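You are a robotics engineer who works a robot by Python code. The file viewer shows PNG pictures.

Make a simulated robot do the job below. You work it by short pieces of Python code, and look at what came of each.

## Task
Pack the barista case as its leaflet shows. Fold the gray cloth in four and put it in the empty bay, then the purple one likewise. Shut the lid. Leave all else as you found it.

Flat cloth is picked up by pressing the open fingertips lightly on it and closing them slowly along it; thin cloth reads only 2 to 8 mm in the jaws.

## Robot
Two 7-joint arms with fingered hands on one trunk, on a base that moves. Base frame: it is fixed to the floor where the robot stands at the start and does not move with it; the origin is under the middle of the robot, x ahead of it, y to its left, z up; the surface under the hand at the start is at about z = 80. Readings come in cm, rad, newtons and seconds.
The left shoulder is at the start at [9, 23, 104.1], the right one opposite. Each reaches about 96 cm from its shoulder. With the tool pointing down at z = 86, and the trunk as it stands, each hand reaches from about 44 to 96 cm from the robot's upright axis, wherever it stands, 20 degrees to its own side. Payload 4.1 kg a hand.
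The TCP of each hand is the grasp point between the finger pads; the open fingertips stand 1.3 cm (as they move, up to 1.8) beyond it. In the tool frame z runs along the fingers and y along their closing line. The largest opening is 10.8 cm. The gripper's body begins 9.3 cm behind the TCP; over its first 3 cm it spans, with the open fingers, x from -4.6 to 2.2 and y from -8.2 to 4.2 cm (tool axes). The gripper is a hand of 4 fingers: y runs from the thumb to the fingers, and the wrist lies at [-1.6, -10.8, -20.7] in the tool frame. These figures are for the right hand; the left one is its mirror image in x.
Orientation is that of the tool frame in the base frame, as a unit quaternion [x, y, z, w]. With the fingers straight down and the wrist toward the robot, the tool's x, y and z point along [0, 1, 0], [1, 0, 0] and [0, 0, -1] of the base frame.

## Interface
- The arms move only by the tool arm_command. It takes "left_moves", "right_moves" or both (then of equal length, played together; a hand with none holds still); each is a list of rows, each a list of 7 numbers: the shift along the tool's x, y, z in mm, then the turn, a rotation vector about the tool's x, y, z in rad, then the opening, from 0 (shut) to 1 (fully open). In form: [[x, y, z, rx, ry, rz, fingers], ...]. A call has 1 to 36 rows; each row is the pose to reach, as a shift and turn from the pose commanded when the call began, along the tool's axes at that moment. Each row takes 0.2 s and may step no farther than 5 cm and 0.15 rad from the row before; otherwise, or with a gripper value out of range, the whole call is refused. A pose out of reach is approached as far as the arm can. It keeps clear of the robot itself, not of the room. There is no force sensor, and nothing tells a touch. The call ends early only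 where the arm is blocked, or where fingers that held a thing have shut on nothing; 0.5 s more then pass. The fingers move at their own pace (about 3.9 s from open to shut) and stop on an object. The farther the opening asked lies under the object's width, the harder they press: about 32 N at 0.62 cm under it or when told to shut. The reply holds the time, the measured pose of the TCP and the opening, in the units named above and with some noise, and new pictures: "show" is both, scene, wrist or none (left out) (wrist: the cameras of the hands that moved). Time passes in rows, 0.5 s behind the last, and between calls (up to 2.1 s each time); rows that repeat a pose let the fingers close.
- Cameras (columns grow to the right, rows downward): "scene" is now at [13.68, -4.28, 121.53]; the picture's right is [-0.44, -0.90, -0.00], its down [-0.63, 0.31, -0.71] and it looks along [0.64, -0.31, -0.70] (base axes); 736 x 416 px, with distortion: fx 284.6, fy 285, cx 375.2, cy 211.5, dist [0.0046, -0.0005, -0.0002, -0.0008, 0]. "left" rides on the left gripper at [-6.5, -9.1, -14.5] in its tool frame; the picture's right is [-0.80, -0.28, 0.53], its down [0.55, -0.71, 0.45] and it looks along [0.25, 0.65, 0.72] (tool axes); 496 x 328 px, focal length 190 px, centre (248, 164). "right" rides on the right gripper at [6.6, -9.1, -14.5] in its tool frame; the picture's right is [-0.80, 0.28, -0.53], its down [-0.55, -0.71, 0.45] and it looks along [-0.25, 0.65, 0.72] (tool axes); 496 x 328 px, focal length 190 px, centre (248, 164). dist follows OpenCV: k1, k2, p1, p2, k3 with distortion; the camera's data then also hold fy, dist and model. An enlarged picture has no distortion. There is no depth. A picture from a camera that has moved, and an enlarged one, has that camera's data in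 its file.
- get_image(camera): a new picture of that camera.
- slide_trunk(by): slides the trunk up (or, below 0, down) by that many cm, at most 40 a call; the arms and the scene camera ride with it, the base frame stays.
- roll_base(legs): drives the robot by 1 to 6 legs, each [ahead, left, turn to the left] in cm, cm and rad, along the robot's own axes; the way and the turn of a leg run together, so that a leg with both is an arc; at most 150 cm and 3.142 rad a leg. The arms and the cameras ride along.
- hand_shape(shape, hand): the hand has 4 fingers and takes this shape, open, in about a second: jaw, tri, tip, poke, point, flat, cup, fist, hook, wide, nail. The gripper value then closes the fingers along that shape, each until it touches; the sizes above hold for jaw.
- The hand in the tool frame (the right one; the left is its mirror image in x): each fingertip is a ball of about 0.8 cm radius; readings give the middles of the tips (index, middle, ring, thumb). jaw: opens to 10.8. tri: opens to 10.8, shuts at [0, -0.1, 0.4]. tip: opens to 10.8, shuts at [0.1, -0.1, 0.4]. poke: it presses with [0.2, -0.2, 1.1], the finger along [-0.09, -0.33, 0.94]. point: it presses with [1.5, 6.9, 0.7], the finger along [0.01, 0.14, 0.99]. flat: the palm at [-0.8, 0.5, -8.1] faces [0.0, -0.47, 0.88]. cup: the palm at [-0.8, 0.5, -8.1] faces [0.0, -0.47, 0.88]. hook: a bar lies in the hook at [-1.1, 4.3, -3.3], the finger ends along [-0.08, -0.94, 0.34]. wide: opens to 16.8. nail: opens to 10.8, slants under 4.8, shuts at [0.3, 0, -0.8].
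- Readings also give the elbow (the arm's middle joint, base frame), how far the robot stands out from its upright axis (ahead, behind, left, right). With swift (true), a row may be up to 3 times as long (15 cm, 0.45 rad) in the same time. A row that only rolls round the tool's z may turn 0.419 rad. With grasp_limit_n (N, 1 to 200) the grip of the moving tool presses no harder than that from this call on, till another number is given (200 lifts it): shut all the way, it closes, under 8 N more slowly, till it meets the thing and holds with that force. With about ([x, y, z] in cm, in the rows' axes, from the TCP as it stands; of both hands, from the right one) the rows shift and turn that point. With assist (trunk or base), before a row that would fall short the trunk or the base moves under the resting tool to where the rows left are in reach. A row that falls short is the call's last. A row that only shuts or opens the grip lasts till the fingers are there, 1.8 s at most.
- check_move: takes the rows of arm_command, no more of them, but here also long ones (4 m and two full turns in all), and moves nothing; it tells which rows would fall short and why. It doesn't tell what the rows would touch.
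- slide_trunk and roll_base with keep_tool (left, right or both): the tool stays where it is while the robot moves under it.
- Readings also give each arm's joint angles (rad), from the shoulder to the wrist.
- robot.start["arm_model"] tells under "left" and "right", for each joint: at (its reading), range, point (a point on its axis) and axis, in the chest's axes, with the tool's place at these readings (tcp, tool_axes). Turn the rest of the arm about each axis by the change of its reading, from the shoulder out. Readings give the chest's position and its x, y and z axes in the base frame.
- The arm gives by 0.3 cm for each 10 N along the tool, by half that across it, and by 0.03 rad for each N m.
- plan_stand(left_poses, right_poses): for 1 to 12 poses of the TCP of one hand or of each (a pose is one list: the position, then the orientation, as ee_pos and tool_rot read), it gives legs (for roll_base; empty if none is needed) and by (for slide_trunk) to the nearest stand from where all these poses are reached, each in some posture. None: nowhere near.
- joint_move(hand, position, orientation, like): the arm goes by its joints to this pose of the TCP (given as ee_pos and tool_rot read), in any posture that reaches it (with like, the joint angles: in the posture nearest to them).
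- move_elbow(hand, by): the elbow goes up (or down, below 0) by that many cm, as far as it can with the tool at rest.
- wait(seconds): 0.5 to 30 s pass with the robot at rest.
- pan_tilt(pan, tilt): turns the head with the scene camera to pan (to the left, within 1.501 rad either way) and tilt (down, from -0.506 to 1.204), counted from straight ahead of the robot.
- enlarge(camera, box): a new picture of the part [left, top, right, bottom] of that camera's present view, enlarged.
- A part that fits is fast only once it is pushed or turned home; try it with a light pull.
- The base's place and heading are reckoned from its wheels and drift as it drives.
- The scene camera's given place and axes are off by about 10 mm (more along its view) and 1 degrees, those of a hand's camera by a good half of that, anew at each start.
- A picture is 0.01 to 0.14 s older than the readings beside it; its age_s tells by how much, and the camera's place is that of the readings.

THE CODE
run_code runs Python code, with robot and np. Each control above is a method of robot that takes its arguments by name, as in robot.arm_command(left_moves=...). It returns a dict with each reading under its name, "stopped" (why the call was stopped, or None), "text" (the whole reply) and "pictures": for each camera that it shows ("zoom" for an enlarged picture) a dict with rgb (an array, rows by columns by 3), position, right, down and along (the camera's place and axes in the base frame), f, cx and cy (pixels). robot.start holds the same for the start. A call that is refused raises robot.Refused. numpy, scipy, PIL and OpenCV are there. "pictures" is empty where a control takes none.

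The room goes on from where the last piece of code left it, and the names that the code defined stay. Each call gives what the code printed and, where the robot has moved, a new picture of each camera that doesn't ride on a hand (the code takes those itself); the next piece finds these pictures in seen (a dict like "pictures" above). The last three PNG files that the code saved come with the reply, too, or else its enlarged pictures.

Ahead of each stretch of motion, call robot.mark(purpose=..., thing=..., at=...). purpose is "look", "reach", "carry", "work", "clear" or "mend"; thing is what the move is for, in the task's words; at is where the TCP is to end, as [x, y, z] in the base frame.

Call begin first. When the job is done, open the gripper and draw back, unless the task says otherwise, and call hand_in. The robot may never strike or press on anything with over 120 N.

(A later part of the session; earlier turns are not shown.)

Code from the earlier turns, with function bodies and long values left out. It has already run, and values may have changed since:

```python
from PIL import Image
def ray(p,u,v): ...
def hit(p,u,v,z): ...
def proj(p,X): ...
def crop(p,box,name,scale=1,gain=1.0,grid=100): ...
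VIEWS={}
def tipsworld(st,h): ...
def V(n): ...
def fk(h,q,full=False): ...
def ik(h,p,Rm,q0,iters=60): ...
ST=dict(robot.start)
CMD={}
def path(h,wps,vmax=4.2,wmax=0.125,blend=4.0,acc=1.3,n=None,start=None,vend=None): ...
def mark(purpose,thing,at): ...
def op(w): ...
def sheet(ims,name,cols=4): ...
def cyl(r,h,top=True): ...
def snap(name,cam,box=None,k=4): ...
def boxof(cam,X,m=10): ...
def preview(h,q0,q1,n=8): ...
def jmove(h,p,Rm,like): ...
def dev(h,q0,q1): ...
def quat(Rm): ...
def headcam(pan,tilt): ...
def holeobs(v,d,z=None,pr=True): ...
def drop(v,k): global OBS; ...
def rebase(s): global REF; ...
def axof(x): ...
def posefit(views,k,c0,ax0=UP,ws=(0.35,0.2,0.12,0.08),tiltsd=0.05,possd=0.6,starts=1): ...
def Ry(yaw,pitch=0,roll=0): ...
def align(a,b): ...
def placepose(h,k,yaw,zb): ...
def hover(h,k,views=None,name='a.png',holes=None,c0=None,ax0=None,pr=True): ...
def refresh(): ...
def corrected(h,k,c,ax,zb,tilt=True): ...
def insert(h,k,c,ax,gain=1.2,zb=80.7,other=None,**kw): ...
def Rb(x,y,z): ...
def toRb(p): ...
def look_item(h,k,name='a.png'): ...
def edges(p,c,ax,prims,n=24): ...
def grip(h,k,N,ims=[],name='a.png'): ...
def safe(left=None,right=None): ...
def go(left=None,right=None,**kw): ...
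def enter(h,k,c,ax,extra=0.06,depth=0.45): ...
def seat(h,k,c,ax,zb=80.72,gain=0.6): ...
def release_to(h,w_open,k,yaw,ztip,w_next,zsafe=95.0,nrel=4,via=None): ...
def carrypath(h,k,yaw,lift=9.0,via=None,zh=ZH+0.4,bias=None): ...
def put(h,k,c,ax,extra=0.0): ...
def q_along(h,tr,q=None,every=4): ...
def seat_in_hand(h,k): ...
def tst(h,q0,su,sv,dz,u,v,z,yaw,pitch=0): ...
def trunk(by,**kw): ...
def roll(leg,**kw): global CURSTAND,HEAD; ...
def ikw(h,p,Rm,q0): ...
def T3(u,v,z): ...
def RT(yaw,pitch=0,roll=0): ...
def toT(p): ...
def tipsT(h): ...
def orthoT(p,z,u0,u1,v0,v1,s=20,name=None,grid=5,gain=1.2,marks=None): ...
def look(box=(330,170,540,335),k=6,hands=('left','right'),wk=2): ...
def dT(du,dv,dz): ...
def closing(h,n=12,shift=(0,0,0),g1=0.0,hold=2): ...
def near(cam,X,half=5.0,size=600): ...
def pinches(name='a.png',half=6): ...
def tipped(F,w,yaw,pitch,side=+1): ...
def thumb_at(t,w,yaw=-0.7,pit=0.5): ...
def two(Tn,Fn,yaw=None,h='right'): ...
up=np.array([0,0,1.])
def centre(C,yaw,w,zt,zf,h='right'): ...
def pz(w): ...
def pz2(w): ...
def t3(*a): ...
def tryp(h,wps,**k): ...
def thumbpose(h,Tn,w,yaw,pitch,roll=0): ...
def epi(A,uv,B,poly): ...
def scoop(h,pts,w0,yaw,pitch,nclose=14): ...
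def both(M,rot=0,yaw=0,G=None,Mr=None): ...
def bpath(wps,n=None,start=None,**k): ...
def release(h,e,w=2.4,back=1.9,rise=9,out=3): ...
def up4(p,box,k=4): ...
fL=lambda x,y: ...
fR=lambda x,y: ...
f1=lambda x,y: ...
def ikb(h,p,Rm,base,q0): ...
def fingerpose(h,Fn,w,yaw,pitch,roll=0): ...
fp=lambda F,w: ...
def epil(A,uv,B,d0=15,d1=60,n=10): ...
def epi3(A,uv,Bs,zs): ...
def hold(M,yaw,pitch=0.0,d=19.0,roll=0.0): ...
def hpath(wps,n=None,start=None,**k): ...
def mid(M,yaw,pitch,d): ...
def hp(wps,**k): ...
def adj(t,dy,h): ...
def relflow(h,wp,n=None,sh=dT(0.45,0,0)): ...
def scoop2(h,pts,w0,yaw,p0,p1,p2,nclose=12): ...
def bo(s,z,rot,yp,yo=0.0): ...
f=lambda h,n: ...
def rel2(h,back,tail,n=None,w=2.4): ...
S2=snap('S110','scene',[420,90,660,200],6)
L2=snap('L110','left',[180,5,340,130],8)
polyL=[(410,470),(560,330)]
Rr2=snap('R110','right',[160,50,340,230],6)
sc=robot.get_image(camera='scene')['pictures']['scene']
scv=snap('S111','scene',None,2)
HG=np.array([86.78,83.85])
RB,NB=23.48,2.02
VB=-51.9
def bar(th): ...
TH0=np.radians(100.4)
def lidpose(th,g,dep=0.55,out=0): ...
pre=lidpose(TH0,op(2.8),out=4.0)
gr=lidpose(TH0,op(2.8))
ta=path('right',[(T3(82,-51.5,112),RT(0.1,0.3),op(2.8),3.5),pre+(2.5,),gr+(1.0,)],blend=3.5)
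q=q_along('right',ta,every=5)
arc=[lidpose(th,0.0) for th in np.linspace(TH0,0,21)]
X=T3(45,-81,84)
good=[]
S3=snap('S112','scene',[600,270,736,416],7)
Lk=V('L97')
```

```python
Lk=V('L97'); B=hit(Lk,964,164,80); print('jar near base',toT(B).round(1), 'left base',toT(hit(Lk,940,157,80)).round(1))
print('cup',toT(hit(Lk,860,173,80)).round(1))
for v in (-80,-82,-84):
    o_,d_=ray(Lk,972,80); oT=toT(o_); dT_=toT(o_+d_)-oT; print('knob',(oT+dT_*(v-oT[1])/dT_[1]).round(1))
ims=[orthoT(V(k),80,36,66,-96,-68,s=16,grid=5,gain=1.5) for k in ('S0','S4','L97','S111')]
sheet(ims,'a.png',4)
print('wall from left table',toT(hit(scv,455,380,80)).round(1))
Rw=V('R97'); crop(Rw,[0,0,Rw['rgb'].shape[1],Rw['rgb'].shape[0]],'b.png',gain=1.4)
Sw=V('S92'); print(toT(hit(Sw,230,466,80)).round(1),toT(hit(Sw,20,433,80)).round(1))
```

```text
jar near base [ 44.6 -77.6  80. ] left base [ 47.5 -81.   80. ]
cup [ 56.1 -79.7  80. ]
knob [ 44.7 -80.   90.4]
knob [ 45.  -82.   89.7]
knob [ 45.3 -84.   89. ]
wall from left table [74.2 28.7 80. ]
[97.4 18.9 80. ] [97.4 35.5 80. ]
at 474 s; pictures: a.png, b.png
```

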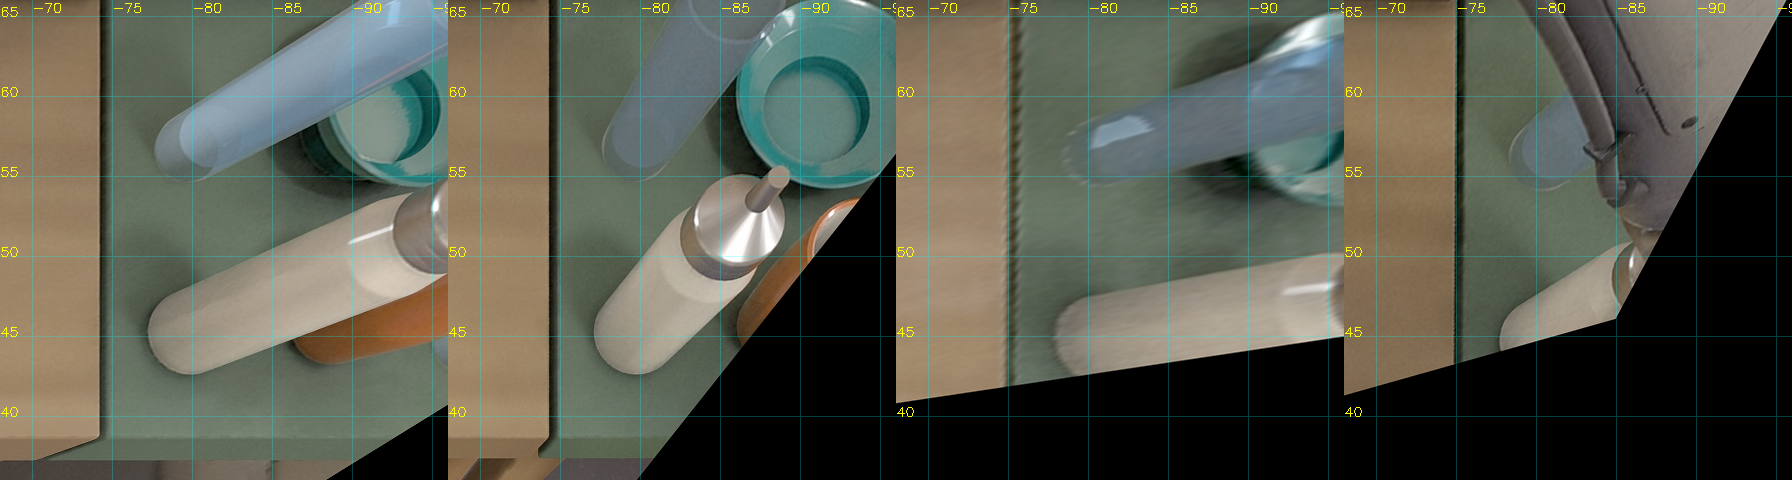

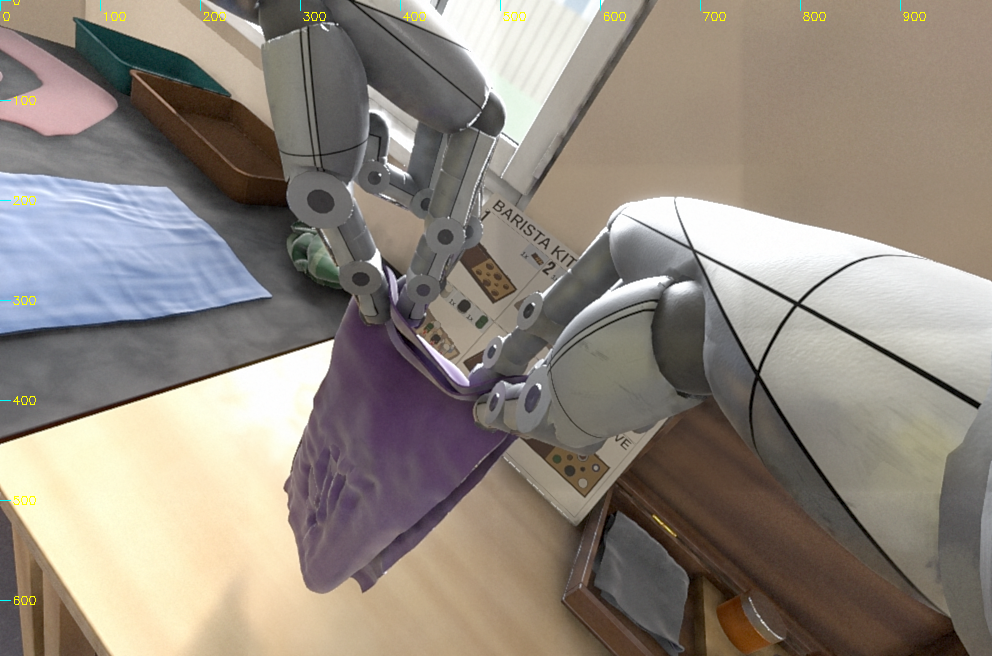

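```python
crop(scv,[500,0,760,260],'a.png',gain=1.3)
crop(Sw,[200,0,500,200],'b.png',gain=1.3)
def line2(p,uv):
    o_,d_=ray(p,*uv); a=toT(o_); b=toT(o_+d_)-a; return a[:2],b[:2]/np.linalg.norm(b[:2])
def inter(l1,l2):
    s=np.linalg.solve(np.c_[l1[1],-l2[1]],l2[0]-l1[0]); return l1[0]+l1[1]*s[0]
print(inter(line2(Sw,(378,60)),line2(scv,(600,90))))
Cx=np.array(ST['chest axes']).T; cp=np.array(ST['chest position'])
for dz in (0,8,12):
    q=np.array(ST['right_joint angles']); best=99; out=[]
    ta=path('right',[(T3(83,-51.5,113),RT(0.1,0.35),op(2.4),3.5),pre+(2.5,),gr+(1.0,)],blend=3.5,start=(CMD['right'][0]+up*dz,)+tuple(CMD['right'][1:]))
    for i,t in enumerate(ta+arc):
        q,e=ik('right',Cx.T@(t[0]-cp-up*dz),Cx.T@t[1],q,60); el=toT(Cx@fk('right',q,True)[2][3]+cp+up*dz); best=min(best,np.linalg.norm(el-[45,-80.3,90.3]))
        if i%5==4 or i==len(ta+arc)-1: out.append((el.round().tolist(),q.round(1).tolist(),round(e,1)))
    print(dz,round(best,1)); [print('   ',x) for x in out]
```

```text
[100.92332433  11.36900759]
0 7.9
    ([44.0, -76.0, 103.0], [1.0, 0.7, -0.5, 1.9, 0.5, -1.5, 0.8], np.float64(0.0))
    ([49.0, -68.0, 110.0], [1.3, 0.5, -0.6, 1.3, 0.6, -1.4, 0.7], np.float64(0.0))
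    ([50.0, -66.0, 110.0], [1.3, 0.5, -0.7, 1.1, 0.6, -1.3, 0.7], np.float64(0.0))
    ([47.0, -71.0, 105.0], [1.2, 0.6, -0.6, 1.5, 0.5, -1.4, 0.8], np.float64(0.0))
    ([42.0, -76.0, 99.0], [0.9, 0.6, -0.6, 2.0, 0.3, -1.5, 0.9], np.float64(0.0))
    ([35.0, -79.0, 91.0], [0.7, 0.7, -0.7, 2.2, -0.1, -1.5, 1.1], np.float64(0.0))
    ([26.0, -80.0, 85.0], [0.4, 0.7, -0.8, 2.2, -0.5, -1.2, 1.2], np.float64(0.0))
    ([22.0, -80.0, 83.0], [0.3, 0.6, -0.8, 2.1, -0.7, -1.1, 1.3], np.float64(0.0))
8 12.6
    ([44.0, -75.0, 108.0], [1.0, 0.6, -0.6, 1.8, 0.5, -1.4, 0.8], np.float64(0.0))
    ([48.0, -67.0, 114.0], [1.2, 0.5, -0.7, 1.2, 0.5, -1.3, 0.7], np.float64(0.0))
    ([48.0, -66.0, 113.0], [1.2, 0.4, -0.7, 1.1, 0.5, -1.2, 0.7], np.float64(0.0))
    ([44.0, -72.0, 107.0], [1.0, 0.6, -0.6, 1.6, 0.3, -1.3, 0.9], np.float64(0.0))
    ([38.0, -76.0, 100.0], [0.7, 0.6, -0.7, 2.0, 0.1, -1.4, 1.0], np.float64(0.0))
    ([29.0, -78.0, 93.0], [0.5, 0.6, -0.8, 2.1, -0.3, -1.3, 1.1], np.float64(0.0))
    ([19.0, -78.0, 89.0], [0.2, 0.6, -0.8, 2.0, -0.8, -0.9, 1.4], np.float64(0.0))
    ([18.0, -77.0, 88.0], [0.2, 0.6, -0.8, 1.9, -0.9, -0.9, 1.5], np.float64(0.0))
12 15.2
    ([43.0, -75.0, 110.0], [0.9, 0.6, -0.6, 1.8, 0.4, -1.4, 0.8], np.float64(0.0))
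    ([48.0, -67.0, 115.0], [1.2, 0.5, -0.7, 1.2, 0.5, -1.2, 0.7], np.float64(0.0))
    ([48.0, -66.0, 115.0], [1.2, 0.4, -0.7, 1.1, 0.5, -1.1, 0.7], np.float64(0.0))
    ([43.0, -72.0, 109.0], [0.9, 0.5, -0.7, 1.6, 0.3, -1.3, 0.9], np.float64(0.0))
    ([36.0, -76.0, 102.0], [0.7, 0.6, -0.7, 2.0, 0.0, -1.3, 1.0], np.float64(0.0))
    ([27.0, -77.0, 96.0], [0.4, 0.6, -0.8, 2.1, -0.4, -1.2, 1.1], np.float64(0.0))
    ([17.0, -76.0, 92.0], [0.1, 0.5, -0.8, 1.8, -0.9, -0.8, 1.4], np.float64(0.0))
    ([16.0, -75.0, 91.0], [0.1, 0.5, -0.8, 1.8, -1.0, -0.8, 1.6], np.float64(0.0))
at 474 s; pictures: a.png, b.png
```

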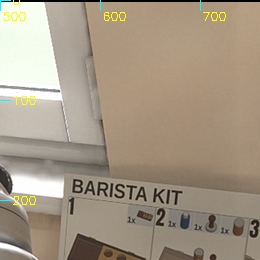

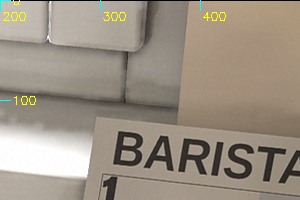

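```python
def lidpose(th,g,dep=0.5,out=0):
    pit=0.28+(0.78-0.28)*(1-th/TH0); Rm=RT(0.0,pit); return (T3(*bar(th))+Rm[:,2]*(dep-out),Rm,g)
pre=lidpose(TH0,op(2.4),out=4.2); gr=lidpose(TH0,op(2.4))
mark('reach','lid',gr[0])
trunk(9)
ta=path('right',[(T3(85,-51.6,112),RT(0.05,0.3),op(2.4),3.5),pre+(2.2,),gr+(0.9,)],blend=2.5)
print(len(ta),[toT(x[0]).round(1).tolist() for x in ta])
arc=[lidpose(th,0.0) for th in np.linspace(TH0,0,21)]
safe(right=ta+arc)
go(right=ta)
print(tipsT('right'))
X=T3(*bar(TH0))
sheet([near(c,X,7,660) for c in ('scene','left','right')],'c.png',3)
```

```text
[-0.95, -35.34, 122.13]
left [ 54.73 -27.29 107.27] dp [-0.22  0.05  0.36] dr [-0.0007 -0.0015 -0.0064] w 3.33 q [ 0.98  1.35 -0.78  2.26 -2.14  0.88 -2.35] elb [34.1, 17.3, 123.2]
right [ 62.   -58.63 110.82] dp [ 0.07 -0.07 -0.06] dr [-0.0009 -0.0074  0.0008] w 3.89 q [ 0.76  0.7  -0.56  2.25  0.37 -1.44  0.85] elb [27.0, -83.8, 103.7]
15 [[69.7, -50.1, 110.9], [71.6, -50.3, 111.1], [74.6, -50.6, 111.3], [78.0, -50.9, 111.5], [81.4, -51.2, 111.7], [84.4, -51.5, 111.8], [86.6, -51.7, 111.6], [88.6, -51.8, 111.0], [90.6, -51.8, 110.4], [91.7, -51.9, 109.7], [92.1, -51.9, 109.1], [92.5, -51.9, 108.4], [92.7, -51.9, 107.5], [93.0, -51.9, 106.7], [93.1, -51.9, 106.1]]
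right [ 85.63 -63.63 106.26] dp [ 0.04 -0.04  0.16] dr [ 0.0026 -0.006  -0.0019] w 2.34 q [ 1.15  0.46 -0.67  1.18  0.43 -1.14  0.74] elb [38.3, -72.9, 111.8]
[[ 95.26 -51.06 106.32]
 [ 95.13 -52.85 106.28]
 [ 91.37 -52.05 105.41]]
at 480 s; pictures: scene, c.png
```

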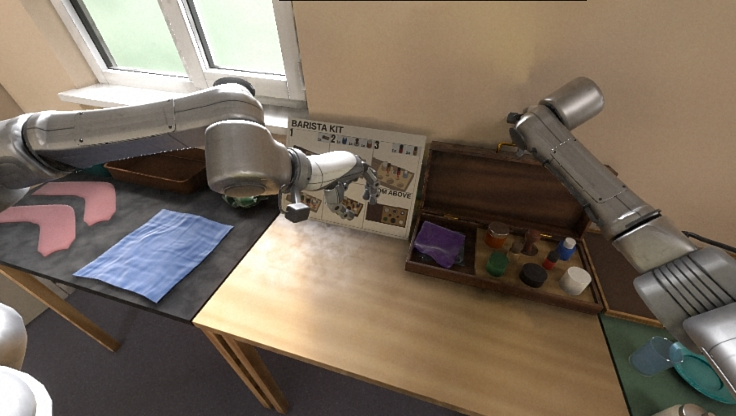

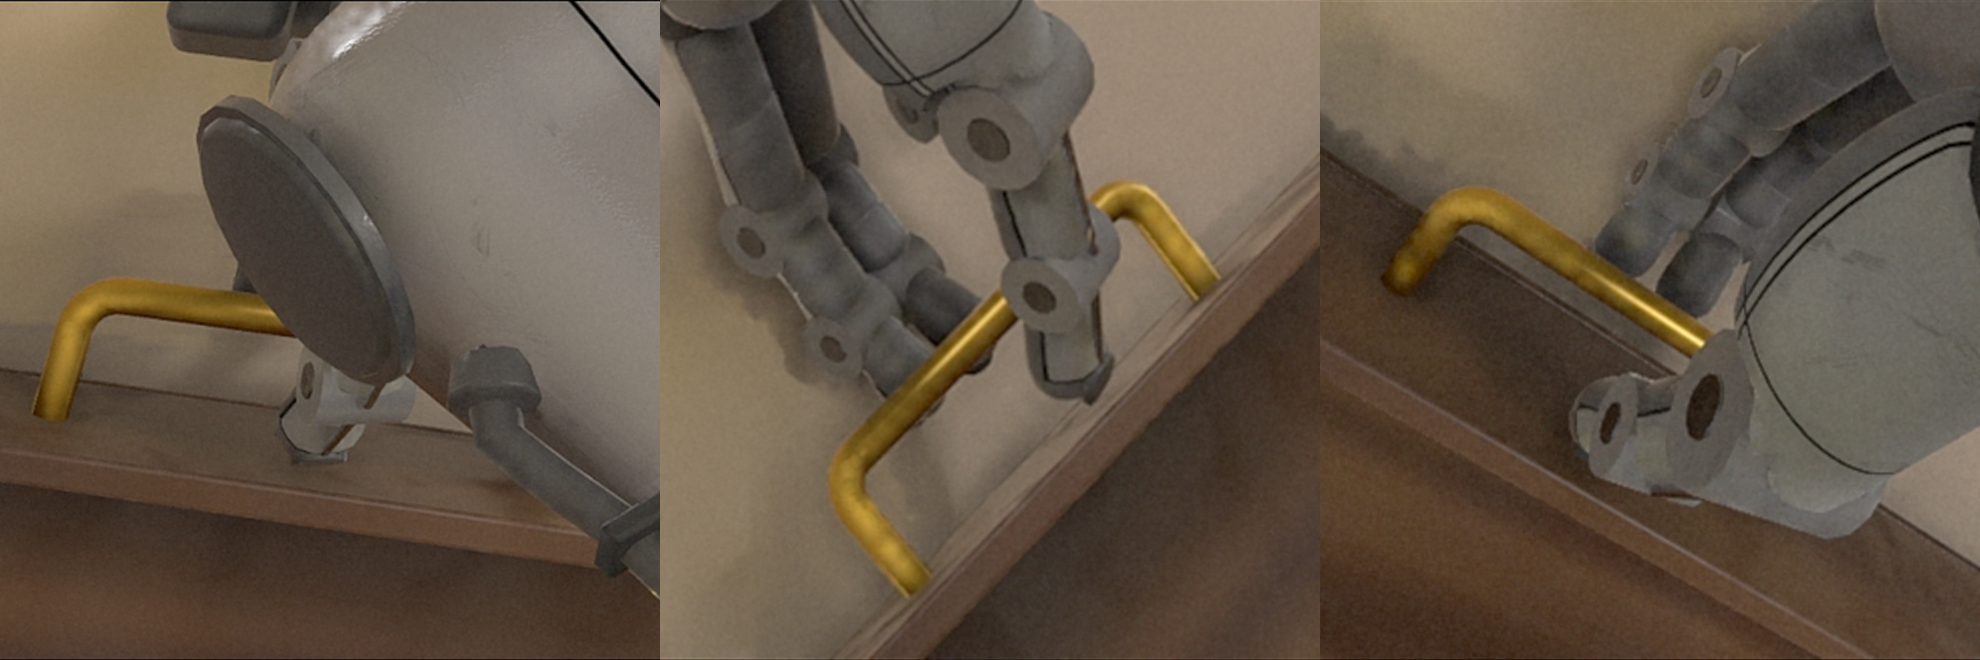

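```python
S=snap('S113','scene',[400,205,610,320],7); crop(S,[0,0,S['rgb'].shape[1],S['rgb'].shape[0]],'a.png',gain=1.7)
S4=snap('S114','scene',[360,185,415,235],14); crop(S4,[0,0,S4['rgb'].shape[1],S4['rgb'].shape[0]],'b.png',gain=1.4)
```

```text
at 480 s; pictures: a.png, b.png
```

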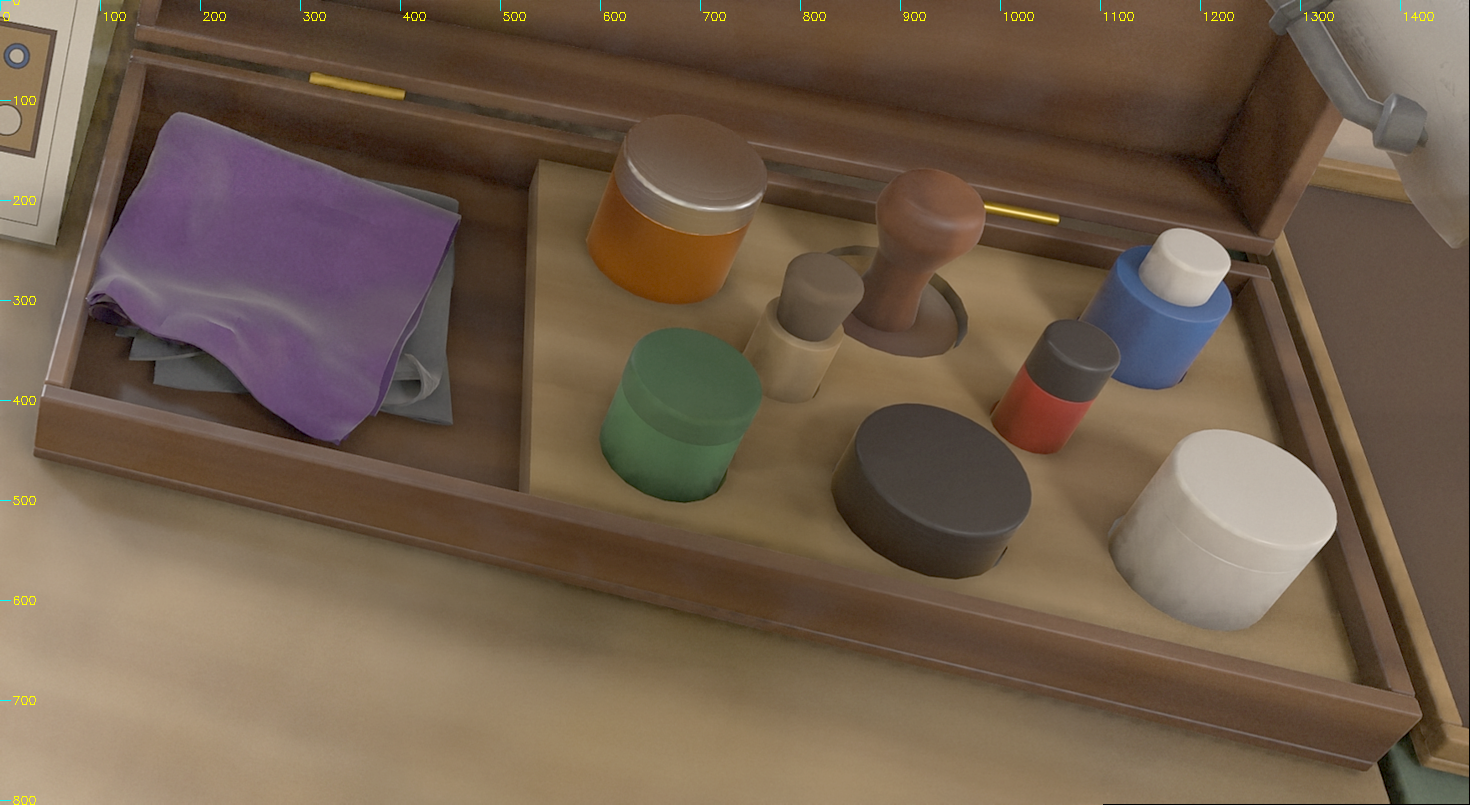

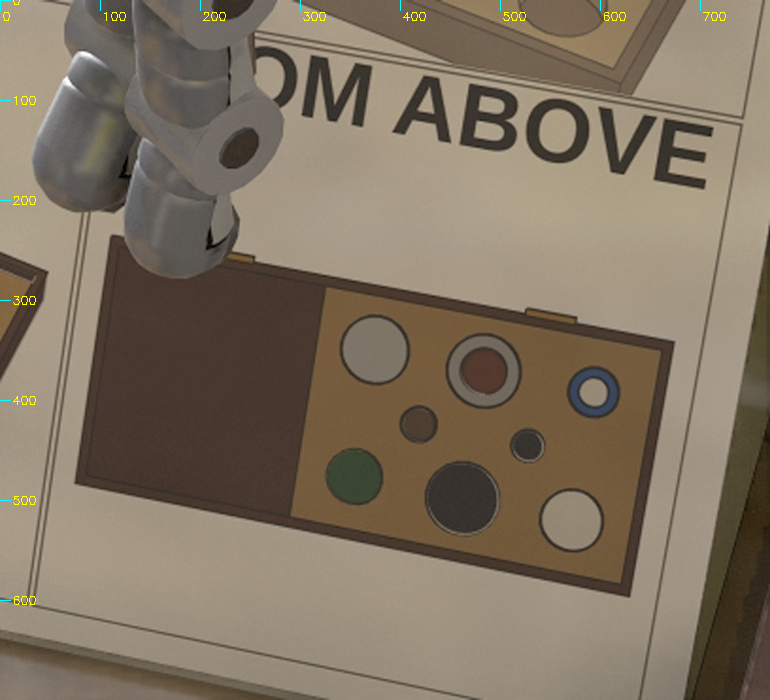

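```python
tc=[lidpose(TH0,op(x)) for x in (1.9,1.4,0.9,0.4,0.0,0.0,0.0)]
ss=np.linspace(0,1,11)[1:]; ths=TH0+(np.radians(68)-TH0)*(0.5-0.5*np.cos(np.pi*ss))
arc=[lidpose(th,0.0) for th in ths]
mark('work','lid',arc[-1][0])
go(right=tc+arc,grasp_limit_n=28)
print(tipsT('right'))
S=snap('S115','scene',[400,130,620,325],6); crop(S,[0,0,S['rgb'].shape[1],S['rgb'].shape[0]],'a.png',gain=1.6)
X=T3(*bar(ths[-1]))
sheet([near(c,X,7,660) for c in ('scene','left','right')],'c.png',3)
print(proj(S,hit(V('S113'),35,455,80)),proj(S,hit(V('S113'),1370,768,80)))
```

```text
right [ 72.83 -61.9  105.89] dp [ 0.2  -0.01 -0.03] dr [ 0.0033 -0.0048 -0.002 ] w 0.0 q [ 0.83  0.58 -0.65  1.84  0.16 -1.35  0.94] elb [30.4, -79.4, 103.3]
[[ 81.01 -50.73 105.76]
 [ 80.57 -53.13 105.79]
 [ 80.11 -51.7  105.7 ]]
[ 29.68138093 840.71365608] [1178.18734794 1110.1452823 ]
at 484 s; pictures: scene, a.png, c.png
```

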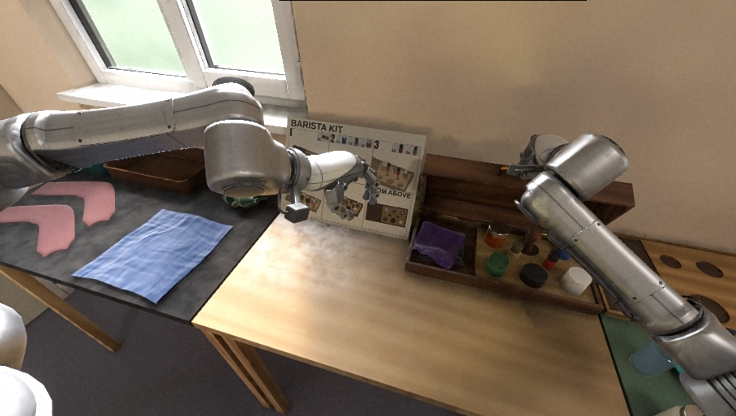

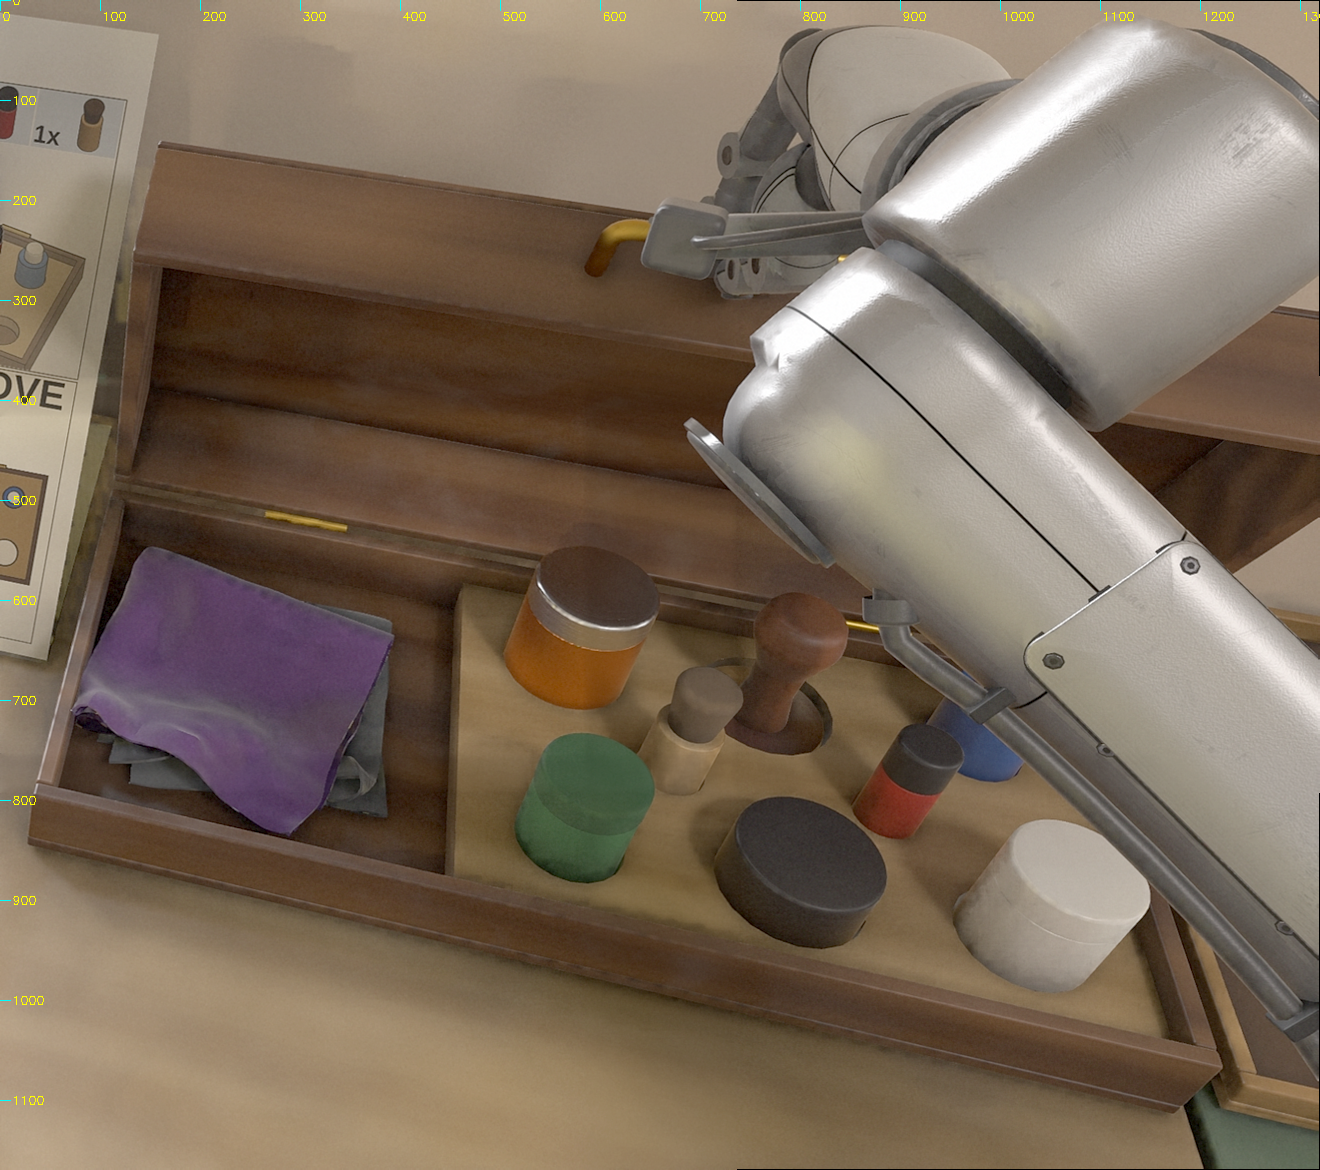

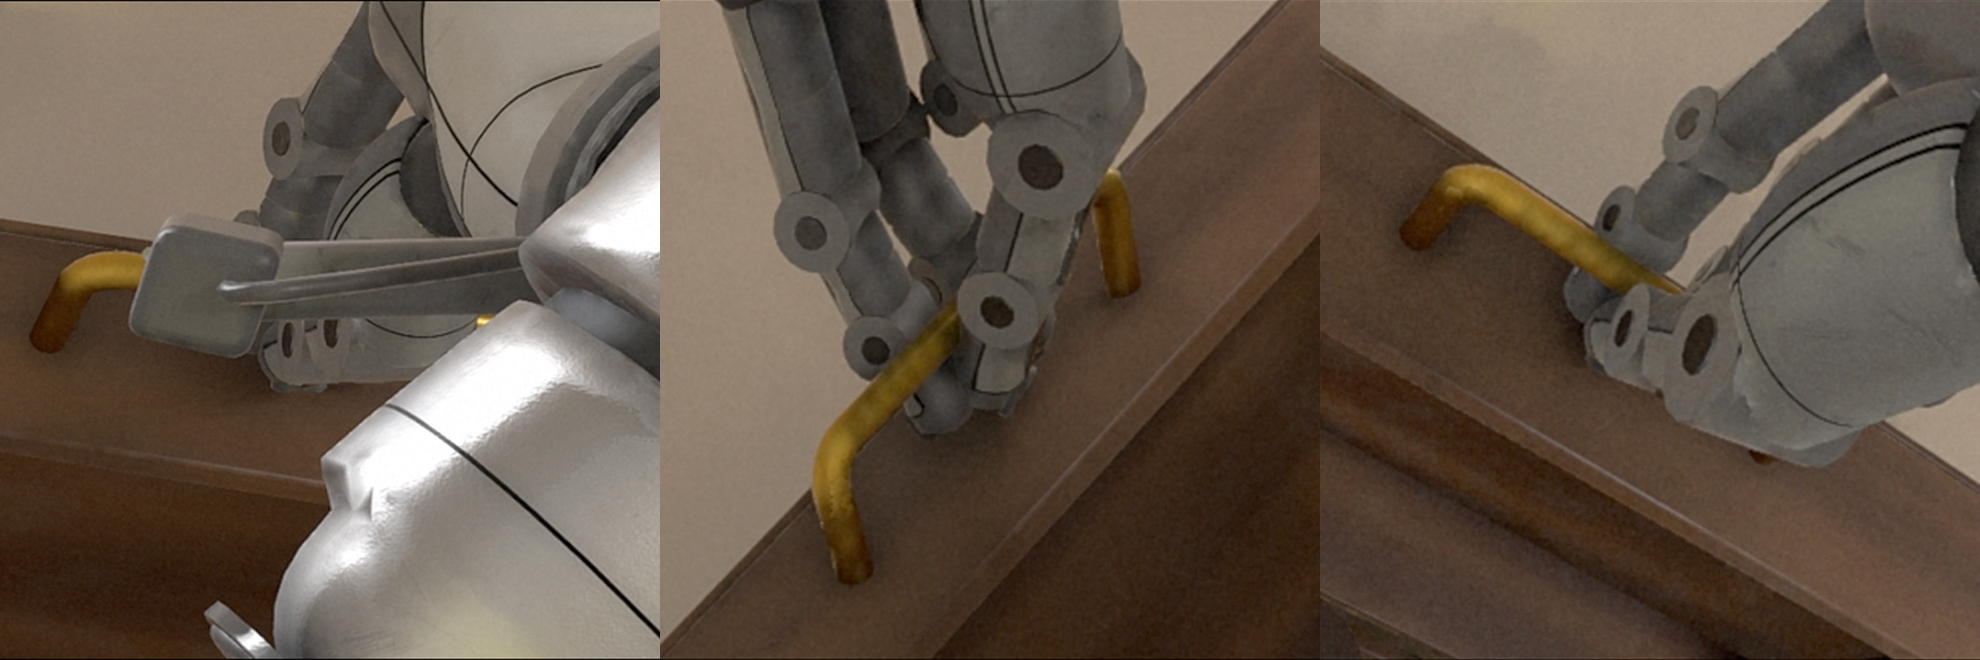

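```python
a0=np.radians(68); ss=np.linspace(0,1,23)[1:]
f=0.5-0.5*np.cos(np.pi*ss**0.85); ths=a0+(np.radians(-0.2)-a0)*f
arc=[lidpose(th,0.0) for th in ths]; print(np.degrees(ths).round(1))
mark('work','lid',arc[-1][0])
go(right=arc)
print(tipsT('right'))
S=snap('S116','scene',[390,190,640,335],5.6); crop(S,[0,0,S['rgb'].shape[1],S['rgb'].shape[0]],'a.png',gain=1.6)
L=snap('L116','left',None,3); crop(L,[0,0,L['rgb'].shape[1],L['rgb'].shape[0]],'b.png',gain=1.6)
Rr=snap('R116','right',None,3); crop(Rr,[0,0,Rr['rgb'].shape[1],Rr['rgb'].shape[0]],'c.png',gain=1.6)
```

```text
[67.1 65.2 62.5 59.1 55.3 51.1 46.7 42.  37.3 32.7 28.1 23.6 19.4 15.5 12.   8.8  6.1  3.9  2.1  0.8  0.1 -0.2]
right [ 55.81 -59.76  86.05] dp [-0.53 -0.01  0.62] dr [ 0.0055 -0.0072  0.0046] w 0.0 q [ 0.14  0.55 -0.79  1.9  -0.9  -0.87  1.44] elb [7.1, -78.7, 88.9]
[[ 63.59 -50.88  85.99]
 [ 62.76 -52.92  85.78]
 [ 63.2  -51.74  85.97]]
at 489 s; pictures: scene, a.png, b.png, c.png
```

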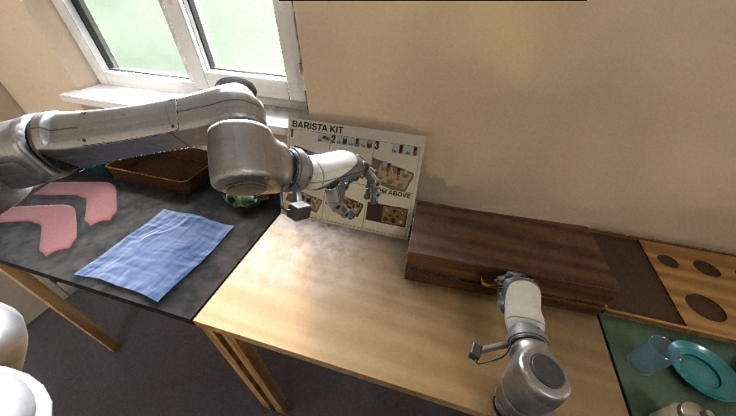

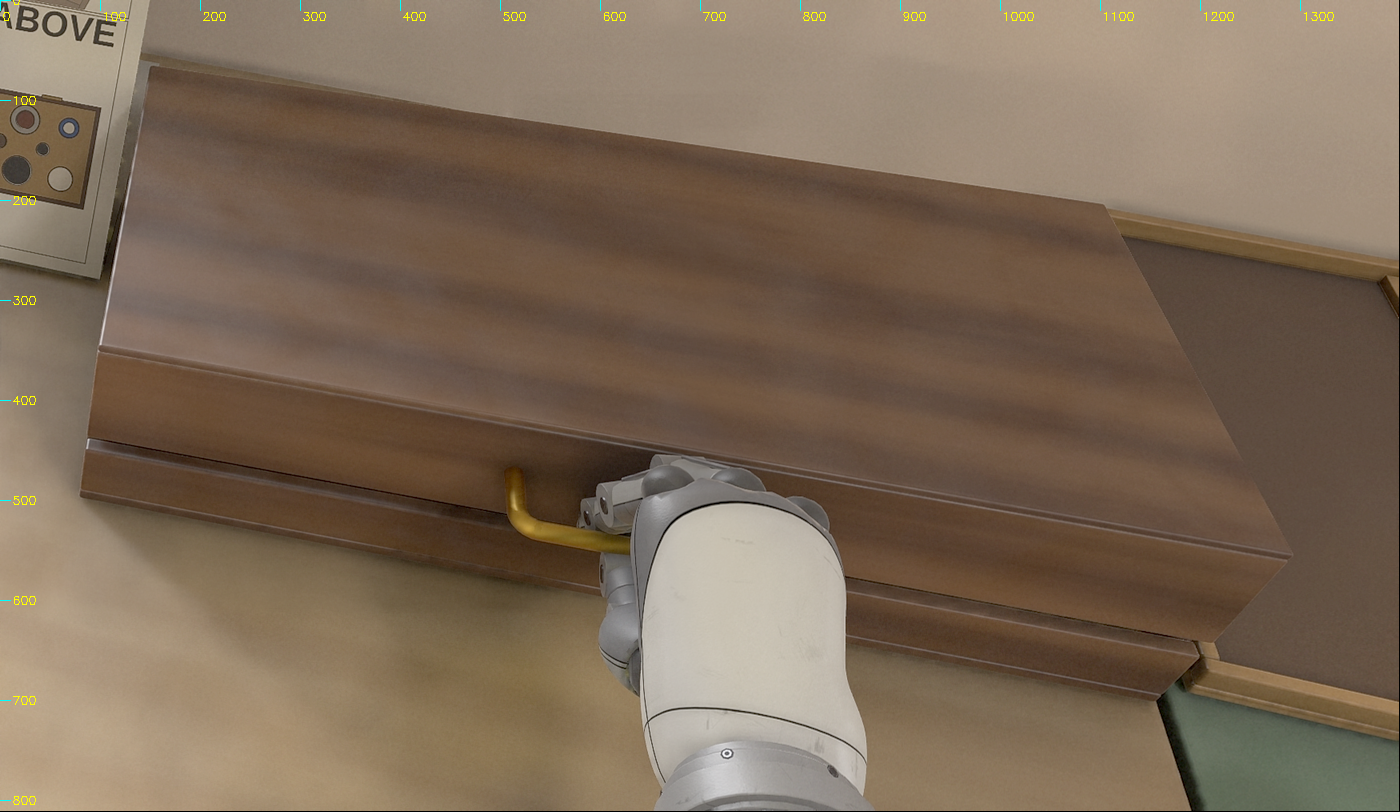

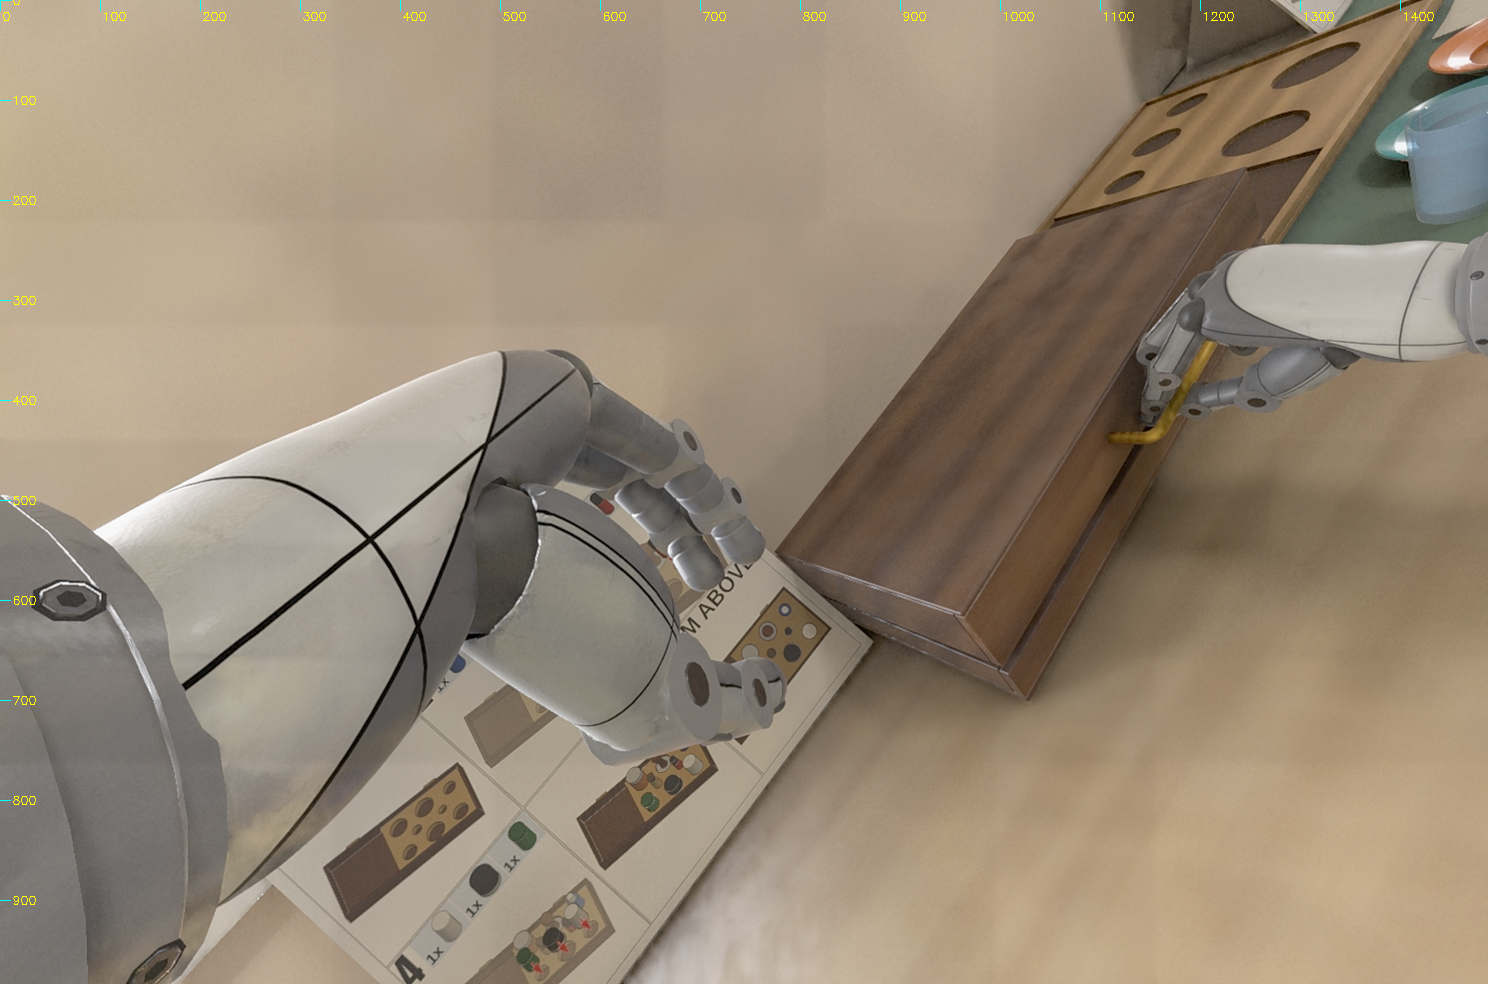

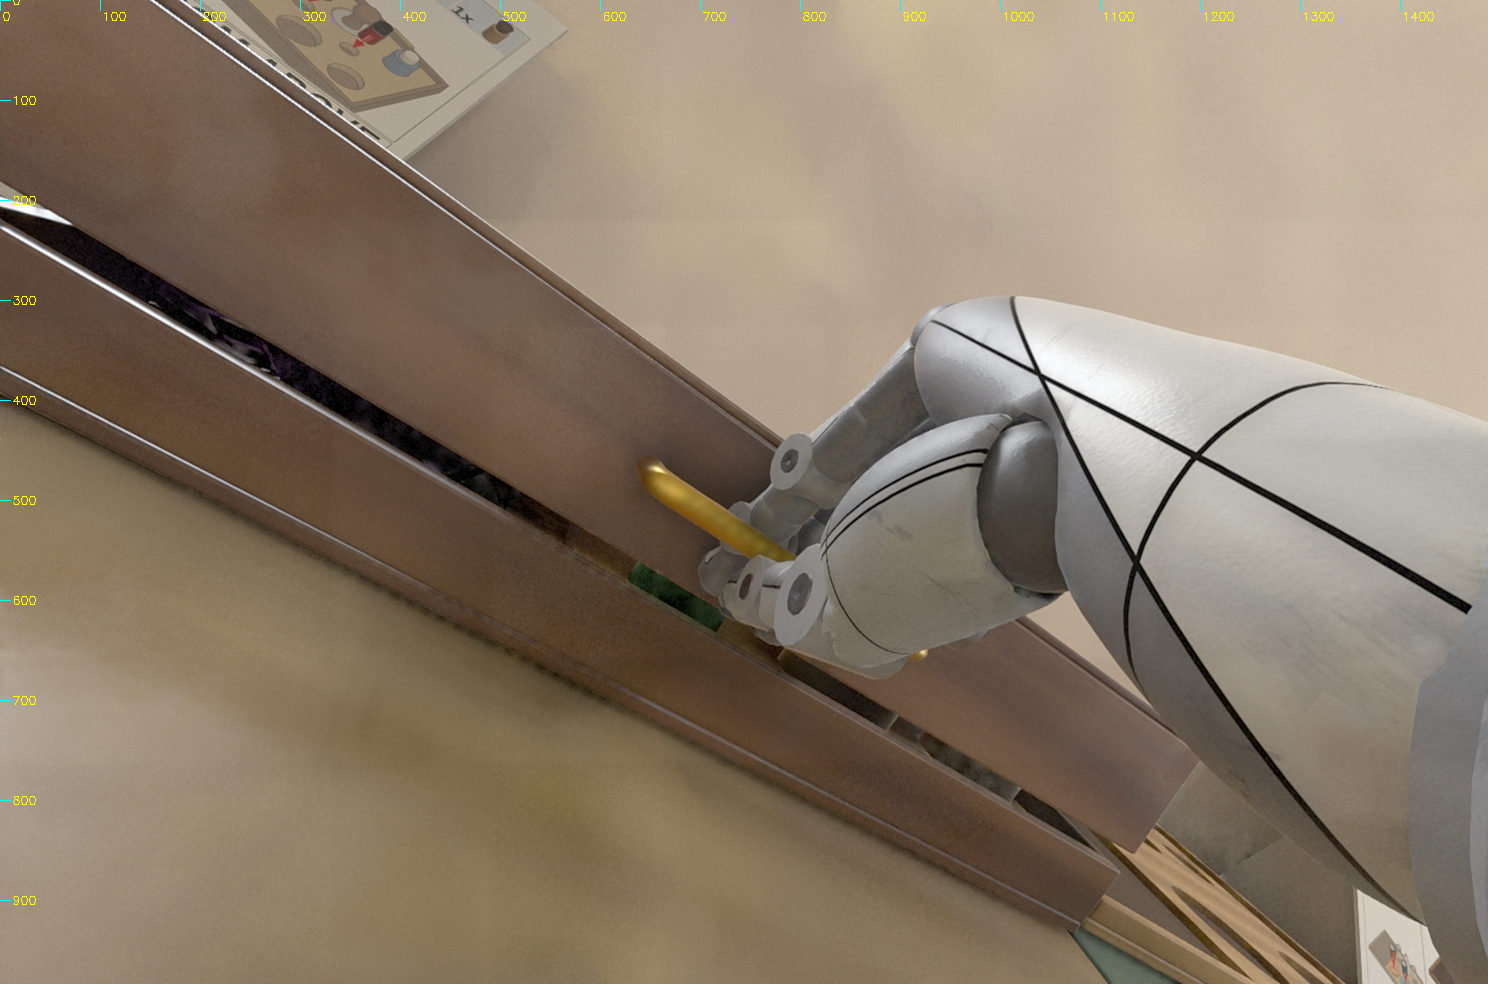

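```python
print('was',toT(hit(V('S113'),35,455,80)).round(2),toT(hit(V('S113'),1370,768,80)).round(2))
print('now',toT(hit(S,80,496,80)).round(2),toT(hit(S,1157,699,80)).round(2))
print('lid top FL',t3((S,99,348),(L,962,613)),'BL',t3((S,150,68),(L,777,552)),'FR',t3((S,1292,553),(L,1246,170)),'BR',t3((S,1104,205),(L,1018,240)))
print('lid bottom FL',t3((S,89,438),(L,1001,667)),'case top FL',t3((S,86,449),(L,1008,674)),'case bottom FL',t3((S,80,496),(L,1029,699)))
print('bar L',t3((S,518,525),(L,1160,438)))
L2=snap('L117','left',[360,85,450,165],13); crop(L2,[0,0,L2['rgb'].shape[1],L2['rgb'].shape[0]],'b.png',gain=1.8)
R2=snap('R117','right',[0,50,280,230],5); crop(R2,[0,0,R2['rgb'].shape[1],R2['rgb'].shape[0]],'c.png',gain=2.4)
L3=snap('L118','left',[250,170,370,240],11); crop(L3,[0,0,L3['rgb'].shape[1],L3['rgb'].shape[0]],'a.png',gain=1.8)
print(np.array([toT(x) for x in tipsworld(ST,'right')]).round(2))
```

```text
was [ 66.45 -29.03  80.  ] [ 66.11 -74.79  80.  ]
now [ 63.52 -29.43  80.  ] [ 65.95 -75.13  80.  ]
lid top FL (array([ 63.37, -29.46,  90.67]), [0.04, 0.04]) BL (array([ 83.34, -28.42,  89.98]), [0.07, 0.07]) FR (array([ 65.91, -74.84,  90.4 ]), [0.12, 0.12]) BR (array([ 85.91, -73.59,  89.93]), [0.05, 0.05])
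lid bottom FL (array([ 63.59, -29.51,  84.32]), [0.04, 0.04]) case top FL (array([ 63.28, -29.45,  83.84]), [0.0, 0.0]) case bottom FL (array([ 63.07, -29.49,  80.69]), [0.04, 0.04])
bar L (array([ 61.14, -47.16,  87.83]), [0.12, 0.12])
[[ 63.59 -50.88  85.99]
 [ 62.76 -52.92  85.78]
 [ 57.85 -54.74  90.78]
 [ 63.2  -51.74  85.97]]
at 489 s; pictures: b.png, c.png, a.png
```

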